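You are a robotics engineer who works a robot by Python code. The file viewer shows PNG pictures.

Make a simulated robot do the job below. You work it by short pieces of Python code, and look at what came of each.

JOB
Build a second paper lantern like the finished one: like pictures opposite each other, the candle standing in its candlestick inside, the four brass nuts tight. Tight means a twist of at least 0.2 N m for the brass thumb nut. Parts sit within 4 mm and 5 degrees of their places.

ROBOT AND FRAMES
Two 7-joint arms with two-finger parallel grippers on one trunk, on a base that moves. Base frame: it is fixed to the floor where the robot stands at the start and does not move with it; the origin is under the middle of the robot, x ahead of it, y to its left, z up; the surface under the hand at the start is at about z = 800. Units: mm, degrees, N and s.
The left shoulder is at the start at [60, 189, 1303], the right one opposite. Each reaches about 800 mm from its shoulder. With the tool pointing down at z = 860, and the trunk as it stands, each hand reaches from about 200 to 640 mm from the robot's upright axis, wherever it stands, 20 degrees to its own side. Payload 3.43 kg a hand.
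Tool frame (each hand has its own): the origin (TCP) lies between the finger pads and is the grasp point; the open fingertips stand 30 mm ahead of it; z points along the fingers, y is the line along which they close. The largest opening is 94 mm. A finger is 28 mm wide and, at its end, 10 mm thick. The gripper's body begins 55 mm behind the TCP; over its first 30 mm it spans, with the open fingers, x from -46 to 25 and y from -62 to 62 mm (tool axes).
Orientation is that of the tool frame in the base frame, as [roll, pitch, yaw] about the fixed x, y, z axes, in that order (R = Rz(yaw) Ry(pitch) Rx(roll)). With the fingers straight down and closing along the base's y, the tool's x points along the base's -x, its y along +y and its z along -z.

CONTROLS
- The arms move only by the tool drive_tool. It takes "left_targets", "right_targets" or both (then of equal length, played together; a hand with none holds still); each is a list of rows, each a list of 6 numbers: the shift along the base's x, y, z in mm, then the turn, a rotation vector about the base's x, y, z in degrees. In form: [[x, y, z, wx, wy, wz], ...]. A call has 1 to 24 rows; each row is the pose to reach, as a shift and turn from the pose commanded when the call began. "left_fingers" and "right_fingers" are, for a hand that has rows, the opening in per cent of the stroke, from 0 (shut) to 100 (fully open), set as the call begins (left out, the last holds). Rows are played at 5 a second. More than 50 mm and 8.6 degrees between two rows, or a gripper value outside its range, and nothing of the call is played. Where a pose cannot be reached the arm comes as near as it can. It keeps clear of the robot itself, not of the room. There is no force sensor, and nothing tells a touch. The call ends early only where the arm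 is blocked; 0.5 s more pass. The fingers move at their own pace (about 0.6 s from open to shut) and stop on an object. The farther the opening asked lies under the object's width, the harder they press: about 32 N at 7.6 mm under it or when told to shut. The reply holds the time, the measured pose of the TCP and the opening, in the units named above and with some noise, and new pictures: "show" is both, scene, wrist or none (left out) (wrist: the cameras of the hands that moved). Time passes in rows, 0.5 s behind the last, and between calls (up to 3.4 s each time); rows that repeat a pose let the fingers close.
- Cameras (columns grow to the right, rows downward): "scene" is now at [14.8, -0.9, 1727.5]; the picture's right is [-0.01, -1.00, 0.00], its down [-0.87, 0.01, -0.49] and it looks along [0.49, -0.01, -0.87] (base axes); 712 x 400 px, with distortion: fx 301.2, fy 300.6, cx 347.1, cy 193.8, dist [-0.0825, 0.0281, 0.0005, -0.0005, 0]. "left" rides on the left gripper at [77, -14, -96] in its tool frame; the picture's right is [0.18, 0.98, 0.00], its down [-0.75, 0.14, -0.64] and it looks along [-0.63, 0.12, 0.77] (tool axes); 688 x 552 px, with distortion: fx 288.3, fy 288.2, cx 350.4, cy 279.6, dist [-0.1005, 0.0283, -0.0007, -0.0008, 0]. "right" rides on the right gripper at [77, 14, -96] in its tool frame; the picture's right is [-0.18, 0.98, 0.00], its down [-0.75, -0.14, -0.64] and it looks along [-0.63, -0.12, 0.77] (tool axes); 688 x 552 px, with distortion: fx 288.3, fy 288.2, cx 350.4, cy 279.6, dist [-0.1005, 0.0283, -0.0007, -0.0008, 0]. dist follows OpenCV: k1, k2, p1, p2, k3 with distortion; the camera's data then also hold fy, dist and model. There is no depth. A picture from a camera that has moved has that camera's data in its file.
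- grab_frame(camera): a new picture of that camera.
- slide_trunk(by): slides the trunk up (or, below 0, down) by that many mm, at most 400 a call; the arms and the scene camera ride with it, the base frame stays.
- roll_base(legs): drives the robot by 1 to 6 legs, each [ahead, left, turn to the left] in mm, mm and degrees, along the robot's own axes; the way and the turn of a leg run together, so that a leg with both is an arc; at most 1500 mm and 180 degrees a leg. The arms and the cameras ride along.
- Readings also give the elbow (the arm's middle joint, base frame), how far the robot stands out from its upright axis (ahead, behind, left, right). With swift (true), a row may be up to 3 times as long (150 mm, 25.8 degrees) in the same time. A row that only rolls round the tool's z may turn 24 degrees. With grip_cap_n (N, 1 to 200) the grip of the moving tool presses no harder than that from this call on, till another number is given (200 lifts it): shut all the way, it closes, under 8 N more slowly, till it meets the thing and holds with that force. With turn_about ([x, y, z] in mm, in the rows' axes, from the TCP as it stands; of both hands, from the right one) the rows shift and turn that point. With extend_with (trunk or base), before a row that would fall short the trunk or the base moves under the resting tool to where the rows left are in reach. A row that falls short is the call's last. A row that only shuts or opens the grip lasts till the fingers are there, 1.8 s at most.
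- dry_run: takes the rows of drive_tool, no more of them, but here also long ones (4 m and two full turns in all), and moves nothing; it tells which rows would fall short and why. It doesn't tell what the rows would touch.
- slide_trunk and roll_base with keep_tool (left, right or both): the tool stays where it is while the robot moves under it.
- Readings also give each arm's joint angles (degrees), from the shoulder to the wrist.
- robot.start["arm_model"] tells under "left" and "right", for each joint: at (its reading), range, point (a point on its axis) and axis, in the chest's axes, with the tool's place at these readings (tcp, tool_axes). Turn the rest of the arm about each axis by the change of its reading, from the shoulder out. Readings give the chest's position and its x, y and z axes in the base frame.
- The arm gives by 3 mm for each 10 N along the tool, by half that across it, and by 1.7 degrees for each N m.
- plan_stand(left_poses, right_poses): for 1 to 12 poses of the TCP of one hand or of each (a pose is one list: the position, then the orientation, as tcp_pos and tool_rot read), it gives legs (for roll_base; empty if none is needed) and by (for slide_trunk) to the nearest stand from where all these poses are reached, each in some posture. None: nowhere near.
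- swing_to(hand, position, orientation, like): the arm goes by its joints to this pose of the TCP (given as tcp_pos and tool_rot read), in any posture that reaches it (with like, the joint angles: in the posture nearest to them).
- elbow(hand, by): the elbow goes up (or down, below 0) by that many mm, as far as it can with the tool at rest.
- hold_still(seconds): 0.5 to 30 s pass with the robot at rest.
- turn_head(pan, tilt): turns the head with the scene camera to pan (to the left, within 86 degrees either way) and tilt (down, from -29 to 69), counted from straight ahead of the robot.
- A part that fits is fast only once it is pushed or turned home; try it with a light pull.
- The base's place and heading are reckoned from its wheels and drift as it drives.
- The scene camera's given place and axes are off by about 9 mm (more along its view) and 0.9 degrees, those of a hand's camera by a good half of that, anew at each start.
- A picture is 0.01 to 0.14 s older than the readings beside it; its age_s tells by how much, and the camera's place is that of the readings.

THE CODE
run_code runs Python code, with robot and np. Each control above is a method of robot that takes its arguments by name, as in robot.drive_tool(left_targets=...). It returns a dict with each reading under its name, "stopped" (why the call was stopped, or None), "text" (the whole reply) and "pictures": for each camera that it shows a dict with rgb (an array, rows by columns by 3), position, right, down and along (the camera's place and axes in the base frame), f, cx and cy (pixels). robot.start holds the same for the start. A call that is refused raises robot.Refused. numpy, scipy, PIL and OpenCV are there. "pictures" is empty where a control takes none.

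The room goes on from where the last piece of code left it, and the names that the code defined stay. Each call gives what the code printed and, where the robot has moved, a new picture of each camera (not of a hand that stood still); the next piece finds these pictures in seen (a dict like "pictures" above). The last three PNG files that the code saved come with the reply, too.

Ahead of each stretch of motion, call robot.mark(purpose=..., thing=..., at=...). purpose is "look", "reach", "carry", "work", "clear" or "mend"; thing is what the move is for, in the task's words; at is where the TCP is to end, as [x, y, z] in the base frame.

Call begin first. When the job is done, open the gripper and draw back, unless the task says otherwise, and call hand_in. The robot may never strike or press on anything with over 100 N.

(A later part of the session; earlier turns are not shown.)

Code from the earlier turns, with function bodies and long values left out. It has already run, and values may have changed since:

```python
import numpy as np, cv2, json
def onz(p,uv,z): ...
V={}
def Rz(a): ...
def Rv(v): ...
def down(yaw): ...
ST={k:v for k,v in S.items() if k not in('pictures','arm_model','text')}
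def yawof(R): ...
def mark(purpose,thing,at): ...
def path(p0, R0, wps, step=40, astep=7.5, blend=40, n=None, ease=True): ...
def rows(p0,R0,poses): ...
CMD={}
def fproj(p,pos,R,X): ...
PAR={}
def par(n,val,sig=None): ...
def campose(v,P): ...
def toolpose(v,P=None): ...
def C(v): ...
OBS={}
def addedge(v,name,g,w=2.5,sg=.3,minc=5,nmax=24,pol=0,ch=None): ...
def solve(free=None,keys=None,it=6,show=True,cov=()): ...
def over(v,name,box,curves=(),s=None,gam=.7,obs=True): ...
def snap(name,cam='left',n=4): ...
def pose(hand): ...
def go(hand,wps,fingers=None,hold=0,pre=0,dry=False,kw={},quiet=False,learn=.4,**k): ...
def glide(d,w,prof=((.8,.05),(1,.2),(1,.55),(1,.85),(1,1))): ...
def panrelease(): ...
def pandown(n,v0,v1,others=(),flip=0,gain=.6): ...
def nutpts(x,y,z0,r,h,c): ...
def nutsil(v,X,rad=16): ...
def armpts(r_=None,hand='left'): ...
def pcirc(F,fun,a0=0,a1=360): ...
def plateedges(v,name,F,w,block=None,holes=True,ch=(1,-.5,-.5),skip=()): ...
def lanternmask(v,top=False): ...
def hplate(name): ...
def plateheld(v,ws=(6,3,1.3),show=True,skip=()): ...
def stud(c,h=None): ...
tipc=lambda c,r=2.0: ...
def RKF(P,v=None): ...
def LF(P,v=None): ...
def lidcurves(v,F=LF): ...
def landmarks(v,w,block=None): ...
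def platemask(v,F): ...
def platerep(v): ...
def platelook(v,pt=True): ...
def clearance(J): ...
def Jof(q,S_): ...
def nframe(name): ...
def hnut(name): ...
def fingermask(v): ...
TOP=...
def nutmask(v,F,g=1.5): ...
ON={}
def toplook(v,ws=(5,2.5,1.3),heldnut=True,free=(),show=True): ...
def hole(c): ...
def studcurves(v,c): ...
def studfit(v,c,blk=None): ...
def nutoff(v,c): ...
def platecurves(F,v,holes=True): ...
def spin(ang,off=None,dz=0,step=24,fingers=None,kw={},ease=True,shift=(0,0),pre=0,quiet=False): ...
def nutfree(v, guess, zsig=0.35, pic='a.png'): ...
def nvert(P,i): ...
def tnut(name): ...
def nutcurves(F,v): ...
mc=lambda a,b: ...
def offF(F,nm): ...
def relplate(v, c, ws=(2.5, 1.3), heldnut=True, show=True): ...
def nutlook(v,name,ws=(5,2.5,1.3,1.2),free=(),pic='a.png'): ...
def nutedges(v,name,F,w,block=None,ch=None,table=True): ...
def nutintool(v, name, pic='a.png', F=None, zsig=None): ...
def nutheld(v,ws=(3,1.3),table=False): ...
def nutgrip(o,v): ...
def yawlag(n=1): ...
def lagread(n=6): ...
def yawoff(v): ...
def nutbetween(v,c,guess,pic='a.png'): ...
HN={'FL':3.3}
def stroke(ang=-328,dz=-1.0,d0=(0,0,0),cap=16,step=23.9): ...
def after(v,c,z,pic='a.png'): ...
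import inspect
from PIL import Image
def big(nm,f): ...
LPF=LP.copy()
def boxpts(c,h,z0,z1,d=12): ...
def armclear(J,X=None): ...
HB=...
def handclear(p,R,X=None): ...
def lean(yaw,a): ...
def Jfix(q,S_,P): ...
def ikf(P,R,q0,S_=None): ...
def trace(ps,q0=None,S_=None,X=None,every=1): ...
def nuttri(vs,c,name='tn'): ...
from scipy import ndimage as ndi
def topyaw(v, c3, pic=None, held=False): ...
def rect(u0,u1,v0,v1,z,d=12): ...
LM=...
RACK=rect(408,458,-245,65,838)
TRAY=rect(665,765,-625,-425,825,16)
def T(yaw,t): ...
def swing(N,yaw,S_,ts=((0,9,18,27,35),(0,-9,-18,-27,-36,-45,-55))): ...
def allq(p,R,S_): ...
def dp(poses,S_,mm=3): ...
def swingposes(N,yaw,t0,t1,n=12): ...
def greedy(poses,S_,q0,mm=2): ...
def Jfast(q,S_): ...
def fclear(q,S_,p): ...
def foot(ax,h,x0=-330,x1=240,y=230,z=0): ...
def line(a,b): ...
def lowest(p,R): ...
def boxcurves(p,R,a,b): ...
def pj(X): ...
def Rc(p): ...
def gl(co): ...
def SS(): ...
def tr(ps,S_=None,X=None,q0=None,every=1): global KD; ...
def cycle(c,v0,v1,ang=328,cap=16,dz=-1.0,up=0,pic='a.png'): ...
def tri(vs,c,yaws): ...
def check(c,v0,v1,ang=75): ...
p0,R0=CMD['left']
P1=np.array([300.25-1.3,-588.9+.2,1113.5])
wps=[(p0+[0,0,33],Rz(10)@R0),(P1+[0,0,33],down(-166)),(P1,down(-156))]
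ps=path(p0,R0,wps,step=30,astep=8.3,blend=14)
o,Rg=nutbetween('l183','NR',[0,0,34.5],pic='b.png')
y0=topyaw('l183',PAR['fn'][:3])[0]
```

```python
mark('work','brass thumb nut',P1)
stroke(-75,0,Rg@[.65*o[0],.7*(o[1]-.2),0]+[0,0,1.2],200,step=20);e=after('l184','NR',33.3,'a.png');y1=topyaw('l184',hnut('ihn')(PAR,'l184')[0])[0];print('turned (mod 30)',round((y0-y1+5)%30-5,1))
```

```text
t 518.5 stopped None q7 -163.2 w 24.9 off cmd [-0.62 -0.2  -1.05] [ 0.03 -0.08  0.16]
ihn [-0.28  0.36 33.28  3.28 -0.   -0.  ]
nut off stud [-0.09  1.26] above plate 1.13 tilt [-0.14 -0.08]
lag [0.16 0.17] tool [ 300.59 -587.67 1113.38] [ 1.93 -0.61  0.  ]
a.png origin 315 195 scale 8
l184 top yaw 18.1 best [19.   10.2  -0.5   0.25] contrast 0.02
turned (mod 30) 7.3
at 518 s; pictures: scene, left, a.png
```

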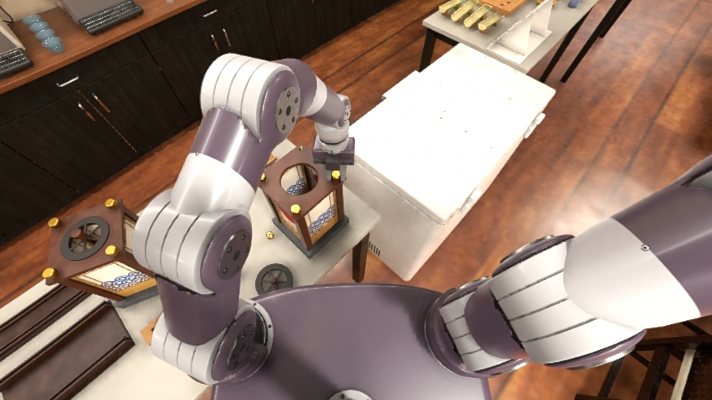

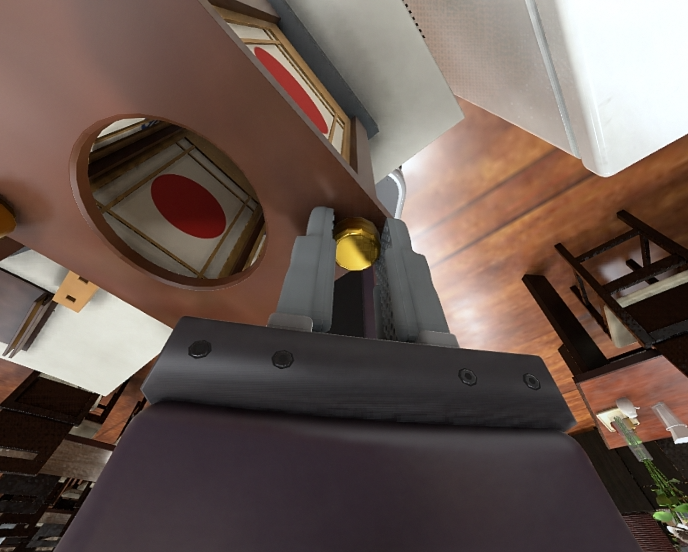

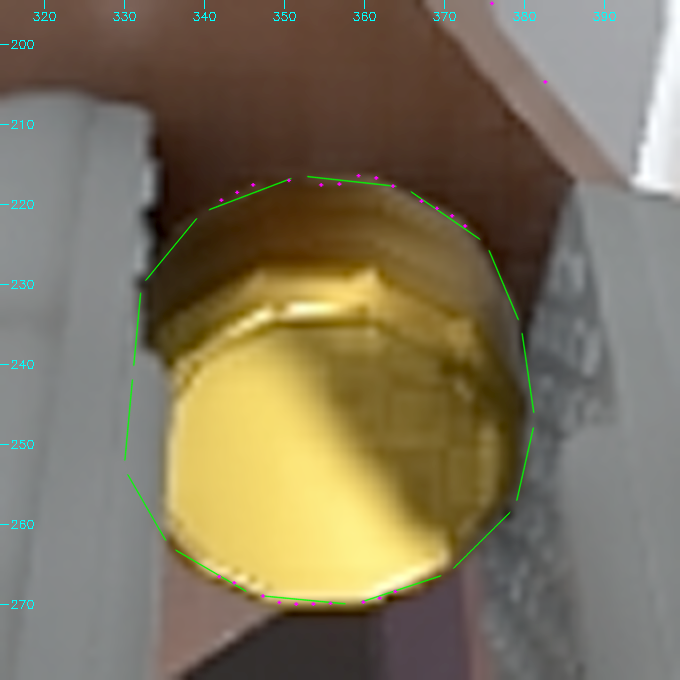

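```python
check('NR','l185','l186',ang=77)
```

```text
l185 nut [ 297.38 -589.39 1078.86 -150.34] in tool [-1.26  1.67 36.45] flat off 3.0
l185 top yaw 22.0 best [22.   10.2   0.25  0.88] contrast 0.064
in tool [-1.21  1.66 36.35] -> yaw if no slip 5.0
t 522.4 stopped None q7 -163.8 w 25.2 off cmd [-0.72  0.37 -0.06] [0.18 0.28 0.03]
ihn [-1.08  0.69 36.32  5.67 -0.   -0.  ]
nut off stud [-0.51  1.53] above plate -0.99 tilt [ 0.13 -0.28]
lag [ 0.01 -0.  ] tool [ 301.1  -587.95 1114.29] [ 1.58 -0.07  0.17]
a.png origin 315 195 scale 8
l186 top yaw 21.6 best [20.   10.2  -0.5   0.25] contrast 0.031
turned (mod 30) 0.4
at 522 s; pictures: scene, a.png
```

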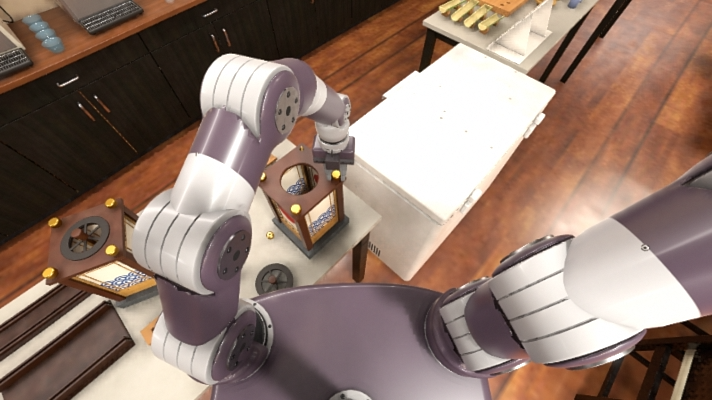

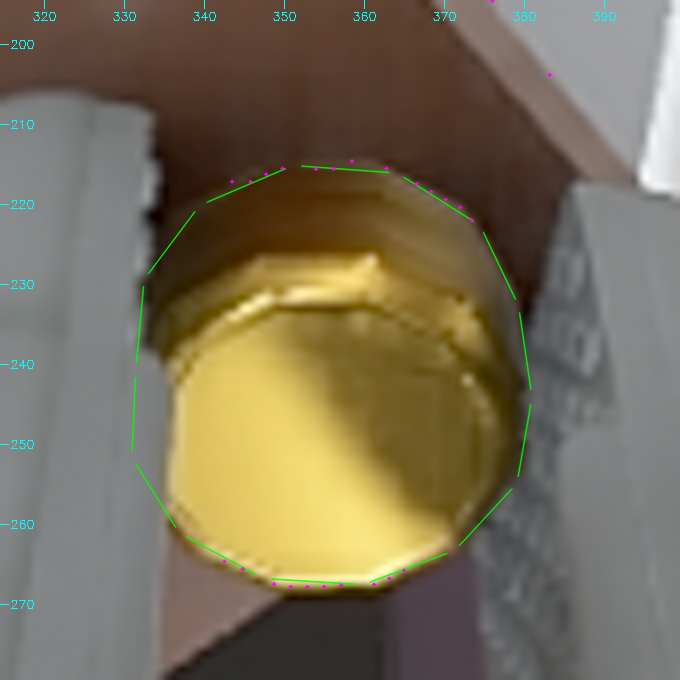

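```python
ON['NR']='nNR';PAR['nNR'][3]=22
def unwarp(v,c3,half,s,yaw=0,gam=.6):
    g=np.arange(-half*s,half*s+1)/s;X,Y=np.meshgrid(g,-g);Pw=np.c_[X.ravel(),Y.ravel(),0*X.ravel()]@Rz(yaw).T+c3
    pos,Rq=campose(v,PAR);uv=fproj(V[v],pos,Rq,Pw).astype(np.float32)
    U=cv2.remap(V[v]['rgb'],uv[:,0].reshape(X.shape),uv[:,1].reshape(X.shape),cv2.INTER_CUBIC);return (255*(U/255.)**gam).astype(np.uint8)
print(PAR['lid'],PAR['knob'],[k for k in PAR if k[:3] in('fin','ref') or k[0]=='F'])
A=[unwarp(v,[302.8,-301.1,810.7],75,2.5) for v in('l141','l175','s164')]
B=[unwarp(v,[628.5,-34,1083.7],95,2,-22.4)[:376,:376] for v in('s0','s164','s163')]
Image.fromarray(np.r_[np.concatenate(A,1),np.concatenate(B,1)]).save('a.png')
best=[]
for v in V:
    if v[0] in 'lr':
        try:
            pos,Rq=campose(v,PAR);d=np.array([628.5,-34,1083.7])-pos;y=Rq.T@d
            if y[2]>0 and pos[2]>1130:
                uv=fproj(V[v],pos,Rq,np.array([[628.5,-34,1083.7]]))[0]
                if 20<uv[0]<668 and 10<uv[1]<330: best.append((v,round(np.linalg.norm(d)),round(pos[2]),np.round(uv)))
        except Exception as ex: pass
print(best)
```

```text
[ 302.81 -301.09   58.87  810.69   39.74] [ 11.22 840.26] ['fing']
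[('l34', 243, 1287, array([587.,  28.])), ('l35', 209, 1285, array([346., 147.])), ('l38', 224, 1299, array([363., 148.]))]
at 522 s; pictures: a.png
```

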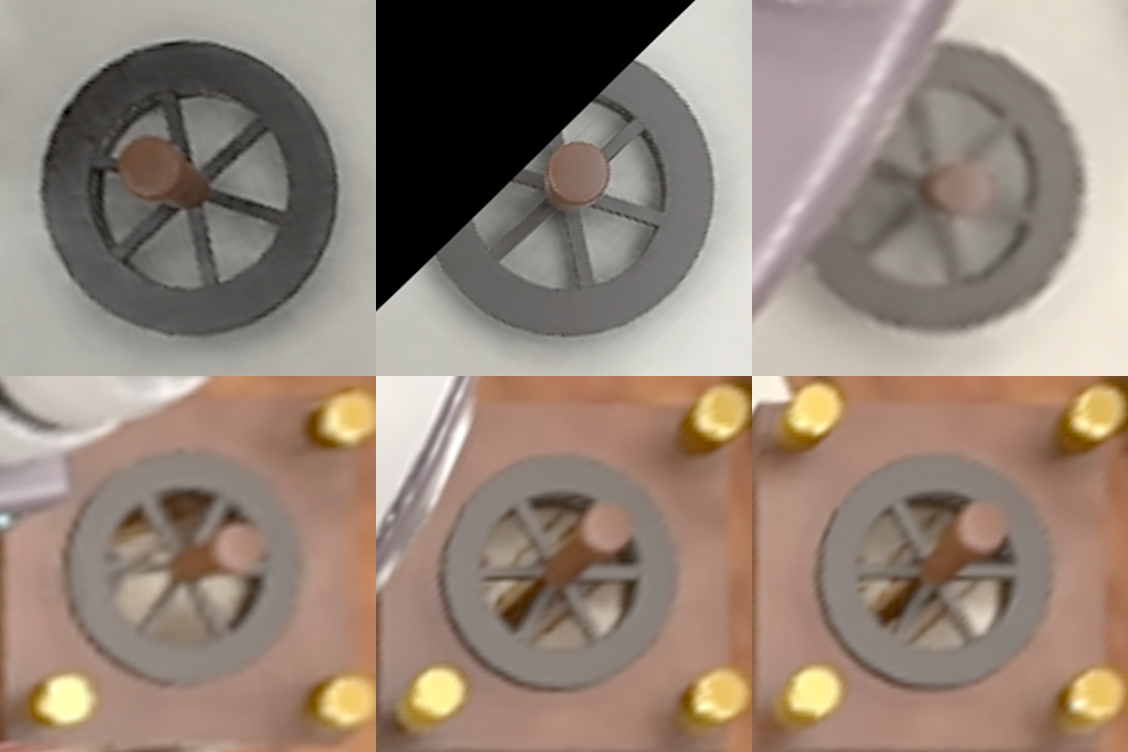

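```python
def spokes(v,c3,mask_=None):
    a=np.arange(0,360,1.);r=np.linspace(20,36,9);Pw=np.array([[c3[0]+x*np.cos(np.radians(t)),c3[1]+x*np.sin(np.radians(t)),c3[2]] for t in a for x in r])
    pos,Rq=campose(v,PAR);uv=fproj(V[v],pos,Rq,Pw);L=ndi.map_coordinates(V[v]['rgb'].mean(2),[uv[:,1],uv[:,0]],order=1,cval=np.nan).reshape(360,9).mean(1)
    f=np.nanmedian(L.reshape(6,60),0);z=(f*np.exp(1j*np.radians(6*np.arange(60)))).sum();return (np.degrees(np.angle(-z))/6+30)%60-30
print([round(spokes(v,[302.8,-301.1,809.5]),1) for v in('l141','l170','l175')])
p0,R0=CMD['left'];PL=np.array([302.8-1.3,-301.1+.3,892])
w1=(p0+[0,2,36],Rz(8)@R0);mark('clear','brass thumb nut',w1[0]);go('left',[w1],fingers=50,pre=1,n=2,quiet=True)
wps=[([305,-375,1155],down(-185)),([303,-305,1040],down(-150)),(PL,down(-123))]
p0,R0=CMD['left'];ps=path(p0,R0,wps,step=44,astep=8.3,blend=60);print(len(ps));tr(ps,every=2);go('left',wps,step=44,astep=8.3,blend=60,dry=True)
```

```text
[np.float64(-17.4), np.float64(-13.8), np.float64(-21.2)]
14
0 [ 300. -561. 1151.] [ -21.   25.   23.   91.   -0.   41. -153.] arm 223 {'fing': 23, 'body': 108, 'back': 143, 'cam': 145} 
2 [ 302. -475. 1153.] [ -14.   11.   30.  107.   -0.   33. -144.] arm 225 {'fing': 25, 'body': 110, 'back': 145, 'cam': 148} 
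4 [ 304. -395. 1149.] [  -5.   -1.   37.  118.   -0.   27. -137.] arm 225 {'fing': 21, 'body': 106, 'back': 141, 'cam': 145} 
6 [ 304. -348. 1111.] [   2.   -1.   42.  123.   -0.   16. -129.] arm 200 {'fing': 36, 'body': 72, 'back': 107, 'cam': 145} 
8 [ 303. -317. 1056.] [   8.    4.   53.  119.   -0.    4. -118.] arm 168 {'fing': 67, 'body': 47, 'back': 69, 'cam': 148} 
10 [ 302. -303.  982.] [  11.   18.   61.  109.    0.   -8. -105.] arm 126 {'fing': 89, 'body': 50, 'back': 53, 'cam': 159} 
12 [ 302. -301.  907.] [ 11.  33.  67.  94.   0. -14. -92.] arm 99 {'fing': 36, 'body': 64, 'back': 57, 'cam': 162} 
13 [ 302. -301.  892.] [ 11.  37.  67.  91.   0. -15. -89.] arm 96 {'fing': 21, 'body': 65, 'back': 58, 'cam': 147} 
every row is in reach 14
at 524 s; pictures: scene, left
```

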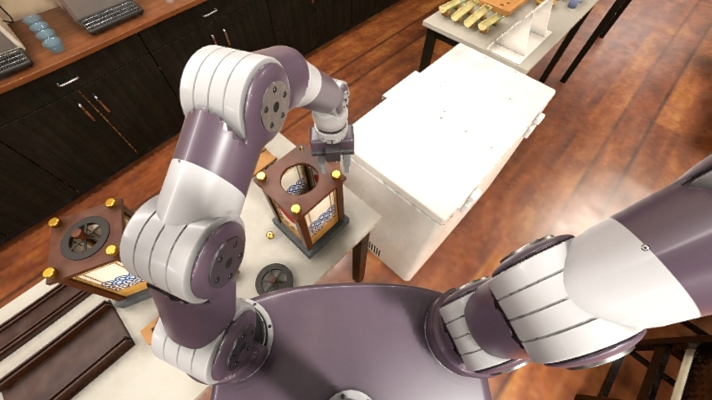

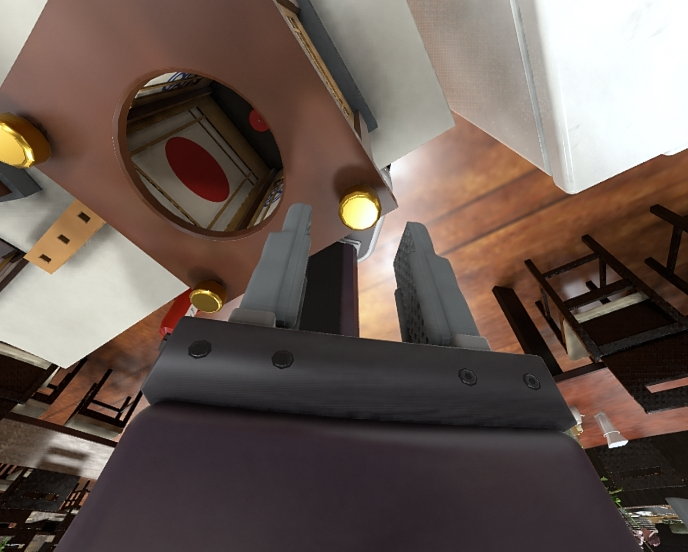

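```python
def redcen(v,guess):
    im=V[v]['rgb'].astype(float);m=((im[...,0]>im[...,1]*1.9)&(im[...,0]>110)).astype(np.uint8);n,lab,st_,cen=cv2.connectedComponentsWithStats(m)
    i=1+np.argmin(np.linalg.norm(cen[1:]-guess,axis=1)+1e3*(st_[1:,4]<80));return cen[i],st_[i,4]
A=np.zeros((3,3));b=np.zeros(3);ims=[]
for v,g in(('l162',(377,27)),('l167',(317,31)),('l170',(384,21)),('l183',(326,20)),('l160',(445,70))):
    c_,n_=redcen(v,np.array(g));pos=campose(v,PAR)[0];d=np.ravel(onz(C(v),c_,900))-pos;d/=np.linalg.norm(d);M=np.eye(3)-np.outer(d,d);A+=M;b+=M@pos;print(v,c_,n_)
X=np.linalg.solve(A,b);print('candle top',X)
for v in('l162','l167','l170','l183'):
    U=unwarp(v,[370.3,-519.1,838],70,2,gam=.4).copy();cv2.circle(U,(140,140),2,(0,255,0),-1);ims.append(U)
Image.fromarray(np.concatenate(ims,1)).save('a.png')
```

```text
l162 [ 27. 369.] 1
l167 [338.5  307.22] 145
l170 [195.82 296.62] 1180
l183 [  3. 407.] 1
l160 [  7.24 380.42] 121
candle top [ 339.24 -509.61 1231.47]
at 524 s; pictures: a.png
```

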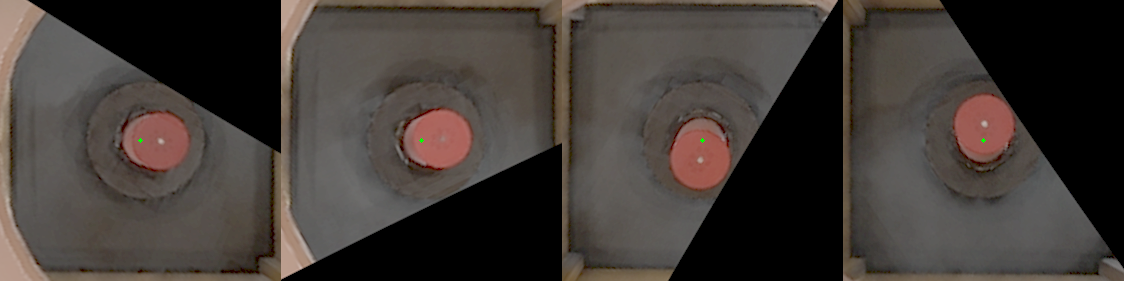

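```python
mark('reach','vent lid',[302.8,-301.1,856])
go('left',wps,step=44,astep=8.3,blend=60)
snap('l187',n=6)
keepl=PAR['lid'].copy();par('lid',keepl.copy(),[5,5,.05,.3,.3]);PAR['v_l187'][:]=0
for k in[q for q in OBS if q[0]=='l187']: del OBS[k]
V['l187']['mask']=V['l187']['mask']|fingermask('l187')
for w in(8,4,2,1.3):
    cs=lidcurves('l187')
    for k,g in cs.items(): addedge('l187','L'+k,g,w=w,minc=4,nmax=30)
    solve(free=lambda q:q=='lid',keys=lambda k:k[0]=='l187',show=w<1.5)
p,R=toolpose('l187');print(PAR['lid'],R.T@(np.r_[PAR['lid'][:2],840.3]-p),'spokes',spokes('l187',[*PAR['lid'][:2],809.7]))
over('l187','a.png',(230,90,490,340),list(cs.values()),s=4)
```

```text
left t=527.3 pos [ 300.23 -301.14  892.55] yaw -123.09 zaxis [ 0.14 -0.27] w 47.0 q [11.4, 37.7, 65.1, 94.0, -0.6, -17.2, -88.9] chest z 1309.9
   off cmd [-1.27 -0.34  0.55] [-0.27 -0.14 -0.09]
l187 85 mad 0.38 [0. 0. 0. 0. 0. 0.] []
[ 302.59 -300.29   58.85  810.97   39.73] [ 1.8   0.99 52.41] spokes -17.358148682175912
a.png origin 230 90 scale 4
at 527 s; pictures: scene, left, a.png
```

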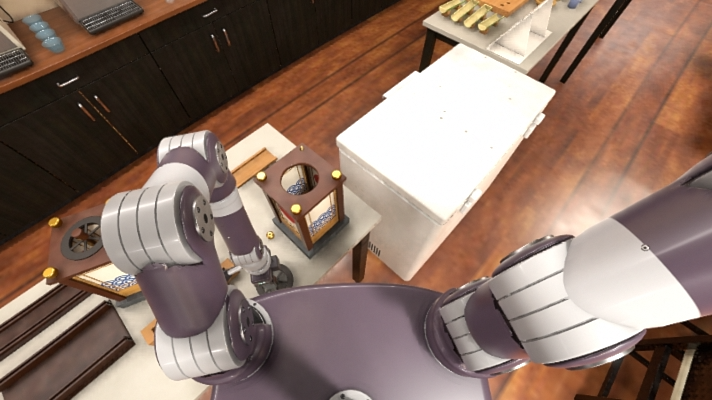

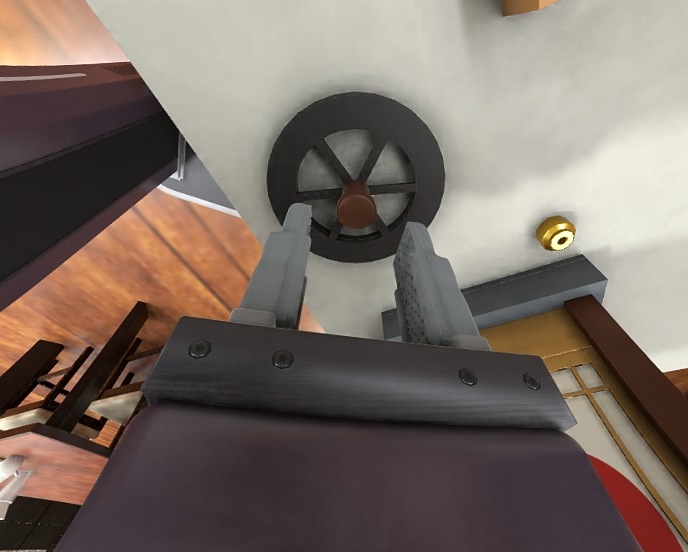

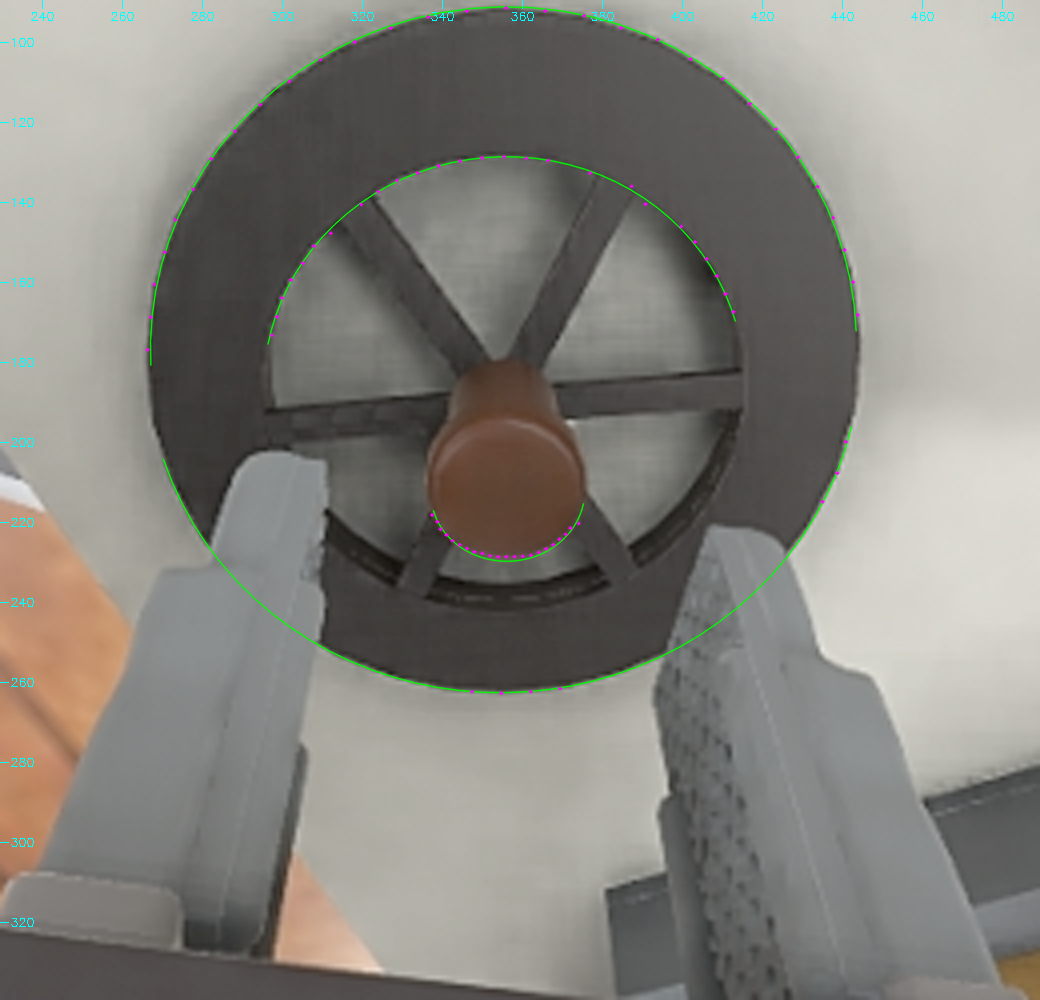

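```python
o=R.T@(np.r_[PAR['lid'][:2],840.3]-p)
glide(R@[.6*o[0],.6*o[1],o[2]-17.5],np.zeros(3))
go('left',[],fingers=0,hold=1,kw=dict(grip_cap_n=20),learn=0,quiet=True);print('width',ST['left_width'])
snap('l188',n=6);PAR['v_l188'][:]=0
V['l188']['mask']=V['l188']['mask']|fingermask('l188');par('lid',PAR['lid'].copy(),[3,3,.02,.1,.3])
for w in(4,2,1.3):
    cs=lidcurves('l188');cs.pop('kn')
    for k,g in cs.items(): addedge('l188','L'+k,g,w=w,minc=4,nmax=30)
    solve(free=lambda q:q=='lid',keys=lambda k:k[0]=='l188',show=w<1.5)
p,R=toolpose('l188');IHL=R.T@(np.r_[PAR['lid'][:2],PAR['lid'][3]]-p);SPK=spokes('l188',[*PAR['lid'][:2],809.7]);print(PAR['lid'],IHL,'spokes',SPK,yawof(R),p)
over('l188','a.png',(230,90,490,340),list(cs.values()),s=4)
```

```text
width 23.0
l188 67 mad 0.23 [0. 0. 0. 0. 0. 0.] []
[ 301.11 -300.37   58.85  811.01   39.86] [ 0.82  0.18 45.1 ] spokes -13.91833141024054 -123.03388074510754 [ 300.5  -300.89  856.11]
a.png origin 230 90 scale 4
at 530 s; pictures: scene, left, a.png
```

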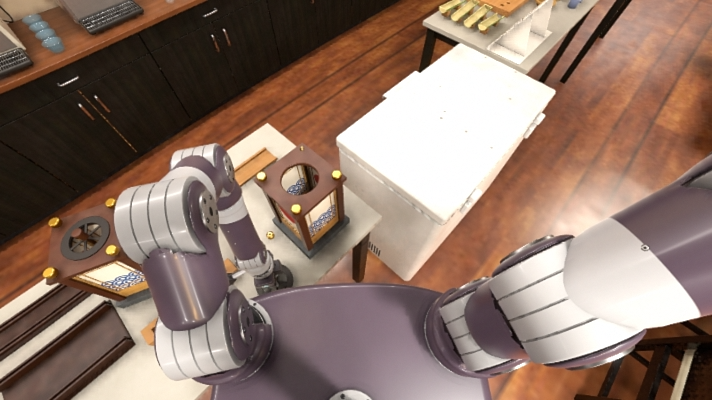

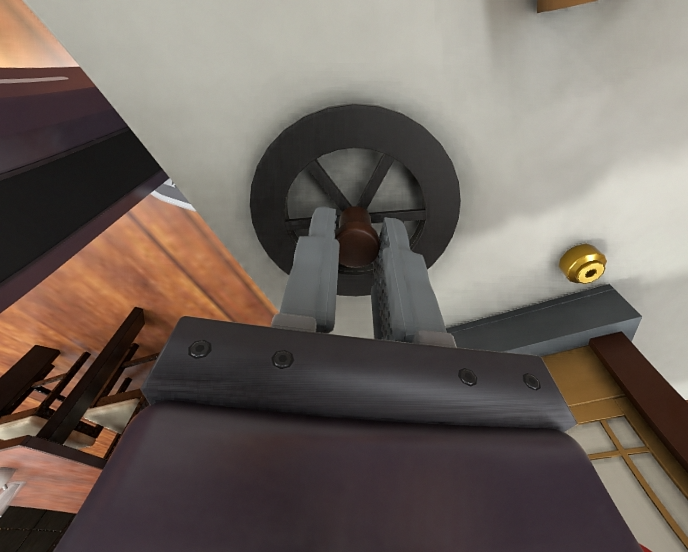

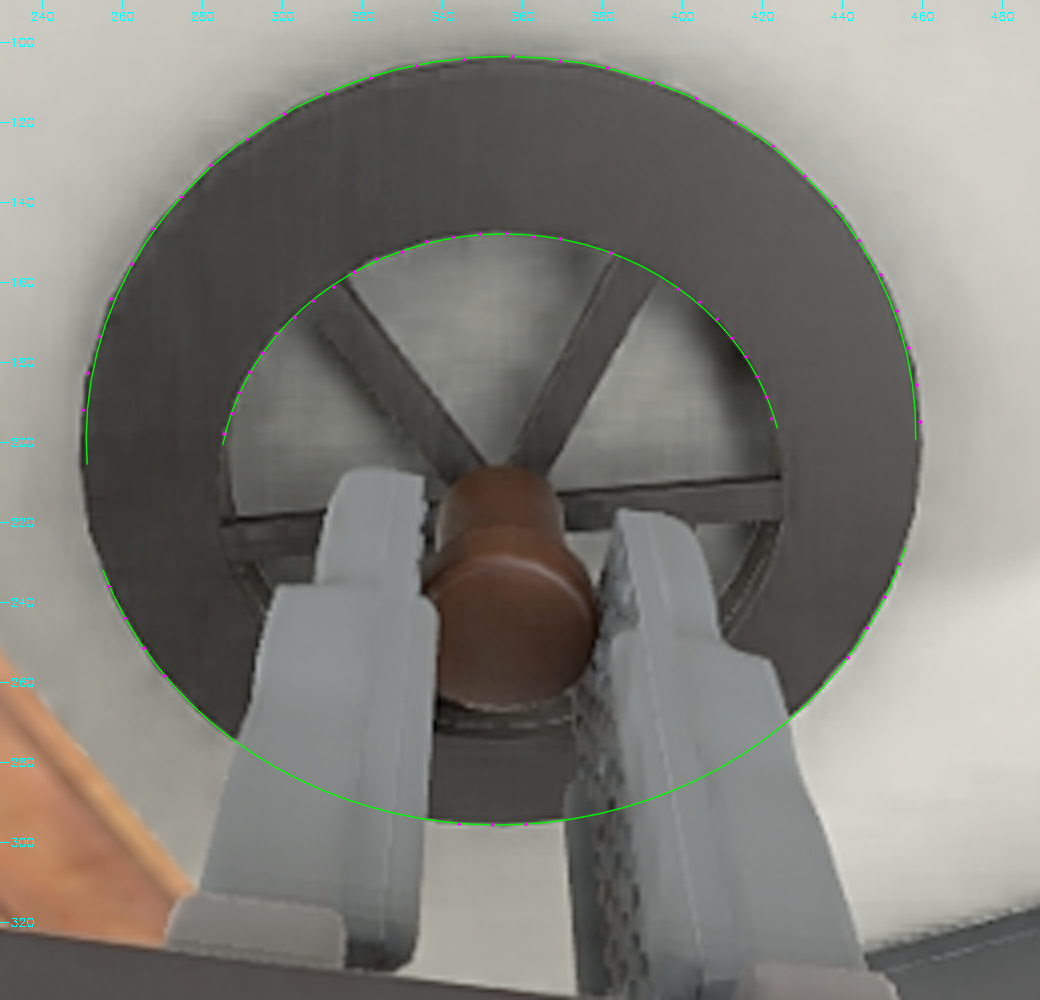

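```python
p0,R0=CMD['left'];RL=Rz(17.4)@R0;PT=np.r_[TOP(PAR)[0][:2]-[1.2,-.3],1083.7]-RL@IHL
wps=[(p0+[4,0,120],R0),([330,-335,1178],Rz(8)@R0),(PT+[-3,8,46],RL),(PT+[0,0,24],RL)]
ps=path(p0,R0,wps,step=44,astep=8.3,blend=40);print(len(ps),[np.round(p) for p,R in ps]);tr(ps,every=3);go('left',wps,step=44,blend=40,dry=True)
mark('carry','vent lid',PT)
go('left',wps,step=44,blend=40)
snap('l189',n=8)
def HL(P,v): p,R=toolpose(v,P);return p+R@P['ihl'][:3],R@Rv([P['ihl'][3],P['ihl'][4],0])@np.diag([-1.,1,-1])
par('ihl',[*IHL,0,0],[.5,.3,.05,1,1])
def lidmask(v,F,r=64):
    o,R=F(PAR,v);t=np.radians(np.arange(0,360,6));X=np.r_[np.c_[r*np.cos(t),r*np.sin(t),0*t+1],np.c_[r*np.cos(t),r*np.sin(t),0*t-12]]@R.T+o
    pos,Rq=campose(v,PAR);uv=fproj(V[v],pos,Rq,X);m=np.zeros(V[v]['rgb'].shape[:2],np.uint8);cv2.fillConvexPoly(m,cv2.convexHull(uv.astype(np.int32)),1);return m
def toplook2(v,F,ws=(5,2.5,1.3)):
    for w in ws:
        b=fingermask(v)|lidmask(v,F)
        for c,n in ON.items(): b|=nutmask(v,nframe(n))
        cs=plateedges(v,'top',TOP,w,block=b,holes=False,ch=None,skip=('cn','cf'))
        solve(free=lambda q:q=='v_'+v,keys=lambda k:k[0]==v and k[1][:4]=='top:',show=w==ws[-1])
    return cs
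def lidheld(v):
    keep_=V[v]['mask'];V[v]['mask']=keep_|fingermask(v)
    for w in(3,1.5):
        cs=lidcurves(v,HL);cs.pop('kn')
        for k,g in cs.items(): addedge(v,'H'+k,g,w=w,minc=3,nmax=30)
        solve(free=lambda q:q=='ihl',keys=lambda k:k[0]==v and k[1][0]=='H',show=w<2)
    V[v]['mask']=keep_;o,R=HL(PAR,v);e=o-TOP(PAR)[0];print('ihl',PAR['ihl'],'lid off',e,'tilt',np.degrees(R[:2,2]));return e,list(cs.values())
cs=toplook2('l189',HL);e,c2=lidheld('l189')
over('l189','a.png',(100,0,620,400),cs+c2+[pcirc(TOP,lambda P:([0,0,0],50.))],s=2)
```

```text
14 [array([ 303., -301.,  880.]), array([ 304., -301.,  922.]), array([ 306., -301.,  964.]), array([ 309., -305., 1005.]), array([ 314., -312., 1046.]), array([ 319., -319., 1087.]), array([ 324., -326., 1128.]), array([ 329., -338., 1163.]), array([ 336., -367., 1177.]), array([ 345., -407., 1177.]), array([ 353., -448., 1176.]), array([ 362., -489., 1175.]), array([ 367., -514., 1166.]), array([ 369., -519., 1153.])]
0 [ 303. -301.  880.] [ 12.  41.  65.  90.  -0. -16. -89.] arm 95 {'fing': 9, 'body': 65, 'back': 59, 'cam': 136} 
3 [ 309. -305. 1005.] [ 12.  15.  56. 114.  -1.  -5. -88.] arm 139 {'fing': 90, 'body': 54, 'back': 56, 'cam': 170} 
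6 [ 324. -326. 1128.] [  9.  -2.  38. 125.   0.  19. -81.] arm 225 {'fing': 74, 'body': 103, 'back': 132, 'cam': 202} 
9 [ 345. -407. 1177.] [ -1.   3.  31. 112.   0.  35. -65.] arm 252 {'fing': 55, 'body': 134, 'back': 169, 'cam': 194} 
12 [ 367. -514. 1166.] [ -9.  20.  26.  91.  -0.  43. -51.] arm 249 {'fing': 50, 'body': 124, 'back': 159, 'cam': 162} 
13 [ 369. -519. 1153.] [ -9.  21.  28.  89.  -0.  42. -51.] arm 237 {'fing': 44, 'body': 111, 'back': 146, 'cam': 148} 
every row is in reach 14
left t=533.3 pos [ 366.93 -520.51 1151.76] yaw -105.66 zaxis [0.03 0.07] w 23.0 q [-9.8, 23.8, 22.2, 93.7, -0.1, 40.1, -50.7] chest z 1311.2
   off cmd [-2.08 -1.58 -1.05] [ 0.15  0.06 -0.02]
l189 63 mad 0.21 [ 2.41  0.04  0.66 -0.   -0.05 -0.1 ] []
l189 65 mad 0.48 [ 2.41  0.04  0.66 -0.   -0.05 -0.1 ] [('Hlo2', 0.6)]
ihl [ 0.69  0.25 45.1  -0.01 -0.59] lid off [-0.96 -1.66 28.39] tilt [0.14 0.56]
a.png origin 100 0 scale 2
at 533 s; pictures: scene, left, a.png
```

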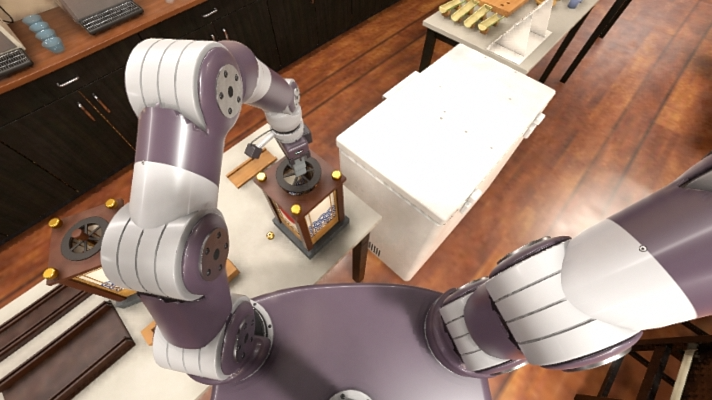

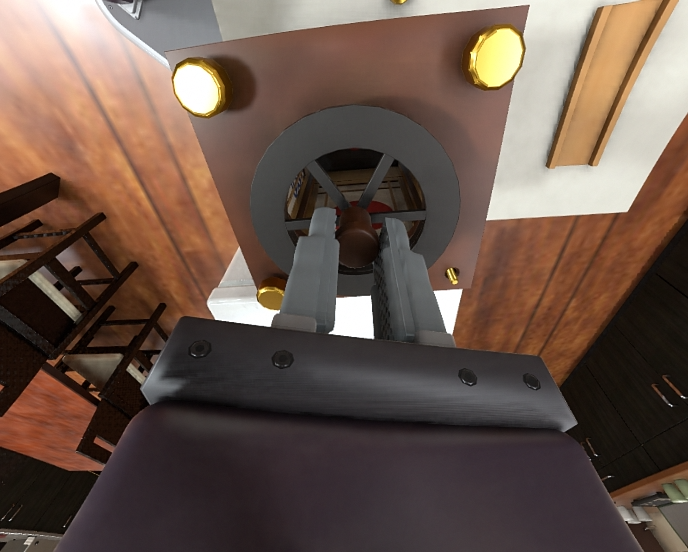

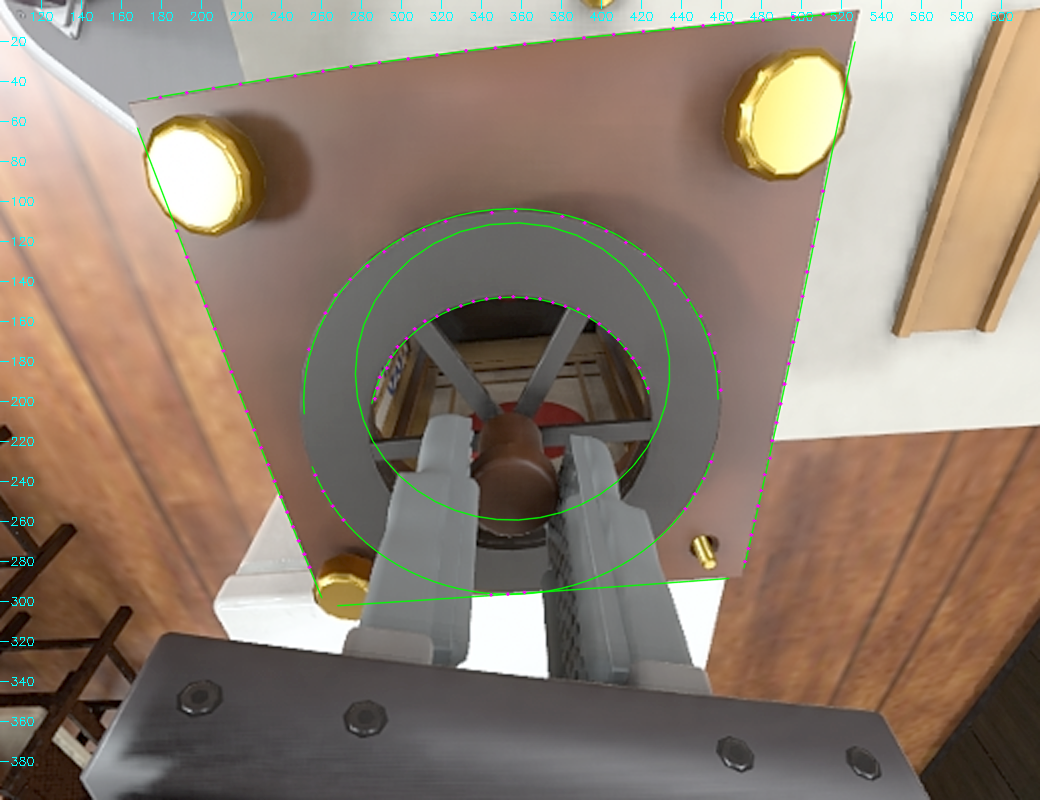

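```python
glide(np.r_[-.7*e[:2],-(e[2]-5.0)],np.zeros(3),prof=((.8,.1),(1,.35),(1,.6),(1,.78),(1,.92),(1,1)))
snap('l190',n=8);cs=toplook2('l190',HL);e,c2=lidheld('l190');print(pose('left')[0]-CMD['left'][0],'spokes',spokes('l190',HL(PAR,'l190')[0]-[0,0,1]))
over('l190','a.png',(100,0,620,400),cs+c2,s=2)
```

```text
l190 65 mad 0.27 [ 2.53 -0.37  1.36 -0.04 -0.04 -0.09] []
l190 61 mad 0.33 [ 2.53 -0.37  1.36 -0.04 -0.04 -0.09] [('Hlo2', 0.3)]
ihl [ 0.75  0.16 45.09 -0.48 -0.27] lid off [ 1.17 -0.06  4.77] tilt [-0.48  0.42]
[ 0.46 -0.19 -1.37] spokes 26.010538777778663
a.png origin 100 0 scale 2
at 535 s; pictures: scene, left, a.png
```

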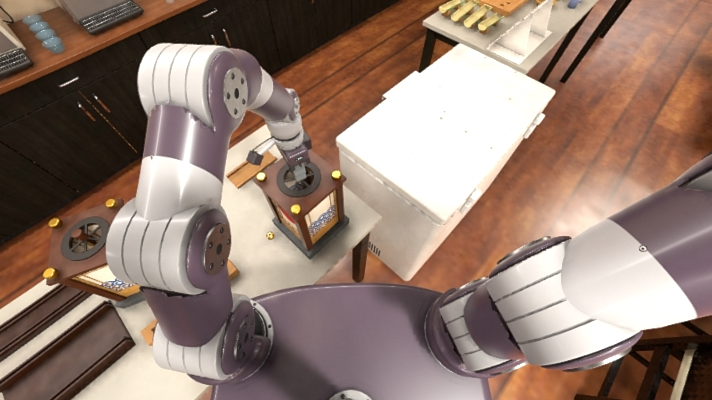

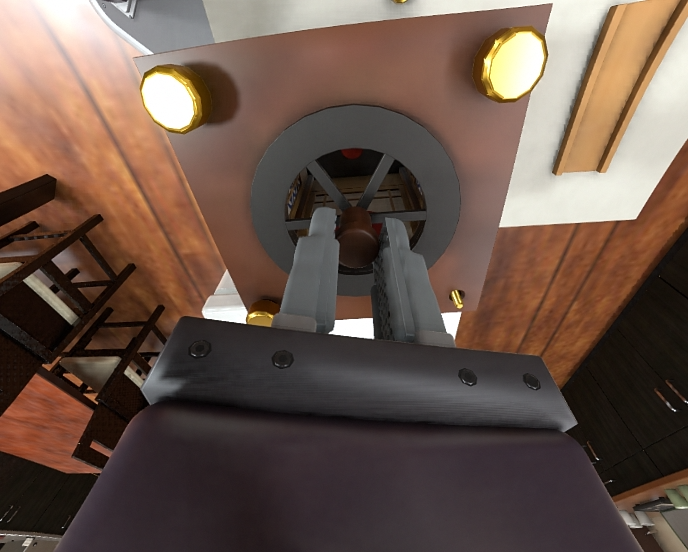

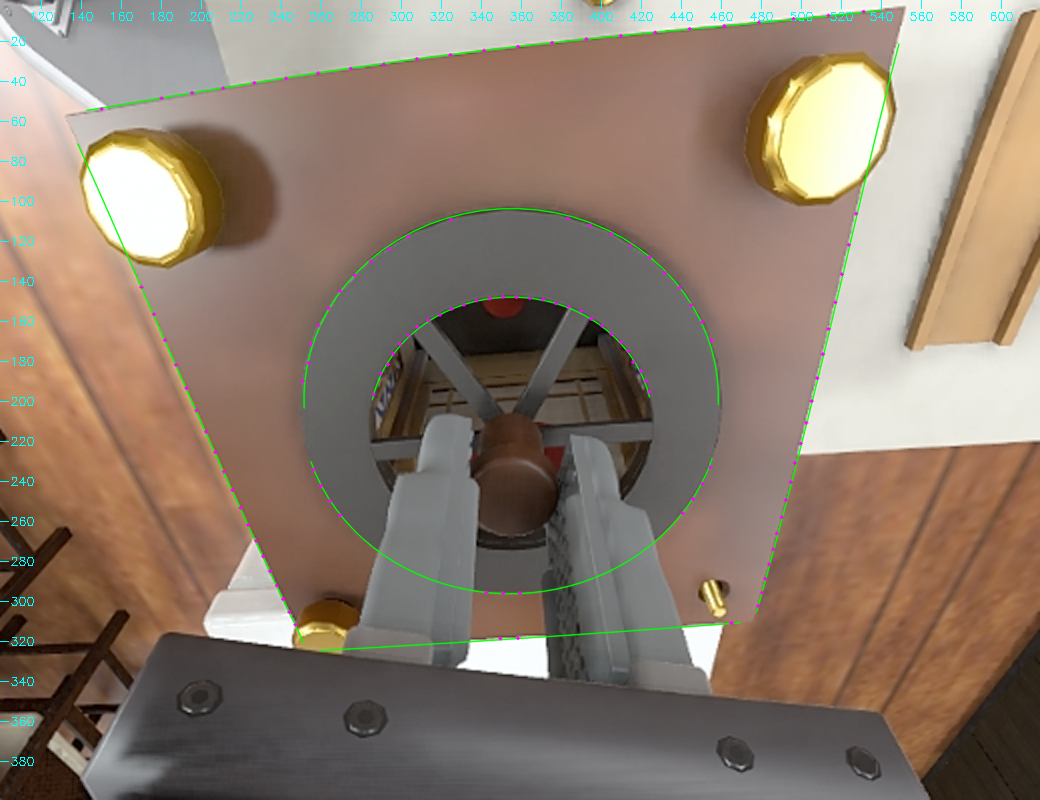

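```python
def flipF(name):   # hole-up nut on the table, in the frame of an upright nut
    def F(P,v=None): a=P[name];return np.r_[a[:2],P['tz'][0]+18.05],Rz(a[2])@np.diag([1.,-1,-1])
    return F
ims=[]
for v in('l188','l187','l175'):
    U=unwarp(v,[434,-390,817.85],20,8,gam=.7).copy();cv2.drawMarker(U,(160,160),(0,255,0),0,10);ims.append(U)
Image.fromarray(np.concatenate(ims,1)).save('a.png')
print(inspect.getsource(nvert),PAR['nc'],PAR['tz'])
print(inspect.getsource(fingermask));print(PAR['fing'])
```

```text
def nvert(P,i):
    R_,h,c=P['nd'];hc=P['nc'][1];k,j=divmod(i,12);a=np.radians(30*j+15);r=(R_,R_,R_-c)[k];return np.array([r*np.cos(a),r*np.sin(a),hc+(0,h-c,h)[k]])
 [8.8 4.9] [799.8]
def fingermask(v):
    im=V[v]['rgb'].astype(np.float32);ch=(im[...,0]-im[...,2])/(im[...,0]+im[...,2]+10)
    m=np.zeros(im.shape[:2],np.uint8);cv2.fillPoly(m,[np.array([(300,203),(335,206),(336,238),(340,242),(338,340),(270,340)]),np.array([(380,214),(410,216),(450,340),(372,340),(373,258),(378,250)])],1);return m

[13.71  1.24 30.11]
at 535 s; pictures: a.png
```

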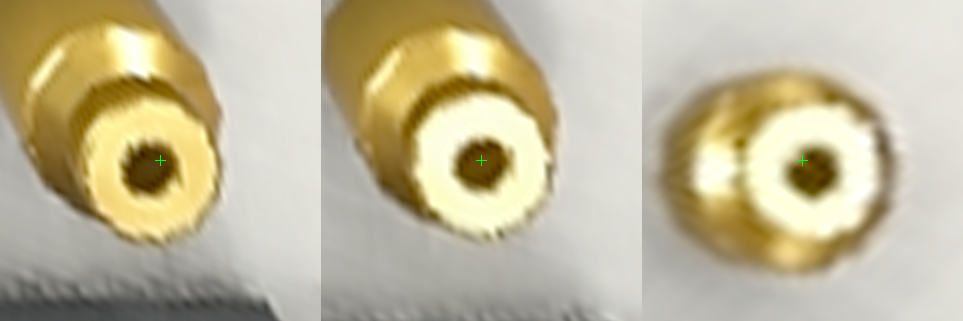

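```python
t_=np.radians(np.arange(0,360,12));LID2=np.r_[np.c_[371+59*np.cos(t_),-518.6+59*np.sin(t_),1084+0*t_],np.c_[371+12*np.cos(t_),-518.6+12*np.sin(t_),1111+0*t_]]
OBST=np.r_[LM,LPF[::3],LID2,RACK,TRAY];HB['fing']=([-14,-34,-55],[14,34,30])
S5=SS();Lxy=np.array(S5[:2])+(Rz(S5[2])@[58.3,188.8,0])[:2];print(Lxy)
ND=np.array([433.5,-390.8,799.8]);sp=9.0;hA=1.5;T1=48;T2=-41
def dwn(t): return np.array([np.sin(np.radians(t)),0,np.cos(np.radians(t))])
B0=np.array([13.7-sp,0,30])+(hA+sp*np.sin(np.radians(T1)))*dwn(T1)
R1=T(-47,T1);P1=ND-R1@B0;print(B0,P1)
AZ=-25;NN=np.r_[Lxy+255*np.array([np.cos(np.radians(AZ)),np.sin(np.radians(AZ))]),799.8+12.6]
def around(c,o,t,yaw=AZ): R=T(yaw,t);return (c-R@o,R)
OC=B0-7.5*dwn(T1)    # nut's middle in the tool
p0,R0=CMD['left'];w1=(p0+[0,3,36],Rz(8)@R0)
wpsA=[([375,-375,1165],down(-62)),([372,-335,1060],down(-32)),([385,-341,935],T(-31,30)),(P1+[-6,8,45],R1)]
ps=path(*w1,wpsA,step=44,astep=8.3,blend=50);print(len(ps));q=tr(ps,every=1)
q=tr([(P1,R1)],q0=q)
wpsB=[(P1+[-8,10,35],T(-36,T1-3)),around(NN+[8,-8,45],OC,25),around(NN+[0,0,25],OC,-20),around(NN+[0,0,8],OC,T2)]
ps=path(P1,R1,wpsB,step=44,astep=8.3,blend=20);print(len(ps));q=tr(ps,q0=q)
back=[around(NN,OC,t) for t in np.linspace(T2,T1,6)];q=tr(back,q0=q)
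seq=[w1]+wpsA+[(P1,R1)]+wpsB+back+back[::-1][1:]+[around(NN,OC,0)]
print(robot.dry_run(left_targets=rows(p0,R0,seq))['text'],len(seq))
```

```text
[ 130.7  -187.14]
[10.79  0.   35.48] [ 420.44 -376.79  831.56]
16
0 [ 370. -498. 1165.] [ -7.  19.  25.  95.  -0.  41. -41.] arm 224 {'fing': 24, 'body': 109, 'back': 144, 'cam': 158} 
1 [ 371. -466. 1165.] [ -4.  16.  25. 101.  -0.  38. -36.] arm 227 {'fing': 36, 'body': 109, 'back': 144, 'cam': 160} 
2 [ 372. -433. 1165.] [ -1.  11.  29. 104.  -0.  36. -31.] arm 234 {'fing': 42, 'body': 112, 'back': 145, 'cam': 165} 
3 [ 374. -402. 1164.] [  4.   7.  31. 108.  -0.  34. -27.] arm 244 {'fing': 52, 'body': 119, 'back': 150, 'cam': 173} 
4 [ 374. -377. 1154.] [  7.   5.  34. 110.  -0.  31. -23.] arm 238 {'fing': 51, 'body': 113, 'back': 146, 'cam': 172} 
5 [ 374. -362. 1131.] [  9.   6.  36. 112.  -0.  26. -17.] arm 221 {'fing': 43, 'body': 94, 'back': 130, 'cam': 157} 
6 [ 373. -351. 1102.] [ 11.  10.  38. 112.  -0.  20. -10.] arm 199 {'fing': 45, 'body': 73, 'back': 107, 'cam': 137} 
7 [ 373. -341. 1073.] [ 12.  12.  42. 110.  -0.  15.  -3.] arm 177 {'fing': 53, 'body': 51, 'back': 84, 'cam': 119} 
8 [ 374. -337. 1042.] [ 13.  15.  46. 110.  -0.   4.  -0.] arm 155 {'fing': 58, 'body': 29, 'back': 61, 'cam': 107} 
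9 [ 377. -337. 1008.] [ 14.  18.  54. 108.   0. -12.  -0.] arm 133 {'fing': 62, 'body': 23, 'back': 42, 'cam': 102} 
10 [ 381. -339.  974.] [ 14.  23.  61. 104.   0. -29.  -0.] arm 117 {'fing': 58, 'body': 30, 'back': 37, 'cam': 108} 
11 [ 386. -342.  943.] [ 13.  30.  68.  96.   0. -43.   0.] arm 111 {'fing': 53, 'body': 36, 'back': 45, 'cam': 113} 
12 [ 394. -349.  919.] [ 16.  38.  71.  89.  -5. -52.  -2.] arm 116 {'fing': 45, 'body': 36, 'back': 51, 'cam': 117} 
13 [ 403. -358.  898.] [ 20.  46.  71.  81. -13. -59.  -5.] arm 122 {'fing': 34, 'body': 35, 'back': 54, 'cam': 120} 
14 [ 411. -365.  884.] [ 22.  53.  70.  76. -18. -63.  -7.] arm 127 {'fing': 27, 'body': 34, 'back': 56, 'cam': 98} 
15 [ 414. -369.  877.] [ 24.  56.  68.  73. -21. -65.  -9.] arm 130 {'fing': 23, 'body': 35, 'back': 56, 'cam': 87} {'body': 95, 'back': 100, 'cam': 60}
0 [ 420. -377.  832.] [ 22.  68.  64.  64. -20. -63.  -7.] arm 108 {'fing': 4, 'body': 27, 'back': 31, 'cam': 76} {'body': 50, 'back': 55, 'cam': 15}
14
0 [ 417. -373.  845.] [ 20.  64.  67.  67. -14. -63.  -6.] arm 107 {'fing': 8, 'body': 26, 'back': 46, 'cam': 87} {'body': 64, 'back': 70, 'cam': 31}
1 [ 410. -363.  866.] [ 15.  56.  69.  74.  -5. -63.  -2.] arm 103 {'fing': 26, 'body': 29, 'back': 47, 'cam': 106} {'body': 88, 'back': 96, 'cam': 58}
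2 [ 393. -341.  875.] [ 16.  51.  69.  81.  -2. -58.  -1.] arm 111 {'fing': 49, 'body': 43, 'back': 59, 'cam': 119} {'body': 103, 'back': 116, 'cam': 83}
3 [ 376. -317.  882.] [ 17.  46.  69.  86.  -1. -52.   0.] arm 122 {'fing': 47, 'body': 61, 'back': 74, 'cam': 134} 
4 [ 364. -300.  886.] [ 19.  44.  66.  92.   1. -45.   1.] arm 126 {'fing': 41, 'body': 73, 'back': 83, 'cam': 144} 
5 [ 365. -300.  882.] [ 19.  44.  63.  91.   0. -32.   0.] arm 117 {'fing': 38, 'body': 69, 'back': 78, 'cam': 139} 
6 [ 368. -300.  878.] [ 19.  45.  59.  88.   0. -19.   0.] arm 107 {'fing': 35, 'body': 65, 'back': 69, 'cam': 134} {'body': 130, 'back': 161, 'cam': 154}
7 [ 370. -301.  874.] [20. 48. 55. 85. -0. -6.  0.] arm 94 {'fing': 33, 'body': 62, 'back': 58, 'cam': 128} {'body': 129, 'back': 164, 'cam': 165}
8 [ 372. -301.  870.] [20. 51. 51. 80.  0.  7. -0.] arm 82 {'fing': 32, 'body': 57, 'back': 47, 'cam': 121} {'body': 118, 'back': 152, 'cam': 167}
9 [ 375. -301.  866.] [20. 56. 47. 74.  0. 19.  0.] arm 70 {'fing': 31, 'body': 51, 'back': 42, 'cam': 113} {'body': 106, 'back': 138, 'cam': 168}
10 [ 377. -302.  859.] [20. 62. 43. 66.  0. 32.  0.] arm 59 {'fing': 31, 'body': 47, 'back': 37, 'cam': 104} {'body': 91, 'back': 121, 'cam': 164}
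11 [ 380. -304.  850.] [20. 71. 37. 58. -0. 45.  0.] arm 51 {'fing': 31, 'body': 42, 'back': 37, 'cam': 95} {'body': 72, 'back': 100, 'cam': 156}
12 [ 382. -305.  843.] [20. 81. 28. 56. -0. 54.  0.] arm 48 {'fing': 31, 'body': 39, 'back': 37, 'cam': 88} {'body': 58, 'back': 83, 'cam': 148}
13 [ 383. -305.  840.] [20. 97. -3. 72. -0. 55. -0.] arm 47 {'fing': 31, 'body': 37, 'back': 37, 'cam': 85} {'body': 52, 'back': 75, 'cam': 144}
0 [ 383. -305.  832.] NO IK
1 [ 377. -302.  838.] [20. 84.  4. 91. -0. 23.  0.] arm 60 {'fing': 31, 'body': 43, 'back': 37, 'cam': 105} {'body': 71, 'back': 102, 'cam': 143}
2 [ 369. -298.  842.] [ 20.  77.  12. 105.   0.  -9.  -0.] arm 85 {'fing': 31, 'body': 57, 'back': 61, 'cam': 126} {'body': 93, 'back': 127, 'cam': 137}
3 [ 360. -294.  843.] [ 20.  74.  23. 110.   0. -40.   0.] arm 109 {'fing': 31, 'body': 65, 'back': 81, 'cam': 139} {'body': 92, 'back': 121, 'cam': 109}
4 [ 352. -290.  841.] [ 20.  79.  34. 107.  -0. -70.  -0.] arm 104 {'fing': 33, 'body': 73, 'back': 99, 'cam': 148} {'body': 77, 'back': 94, 'cam': 67}
5 [ 344. -287.  837.] [ 20.  90.  41.  97.  -0. -95.  -0.] arm 100 {'fing': 34, 'body': 80, 'back': 116, 'cam': 157} {'body': 55, 'back': 60, 'cam': 20}
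every row is in reach 22
at 535 s; pictures: scene
```

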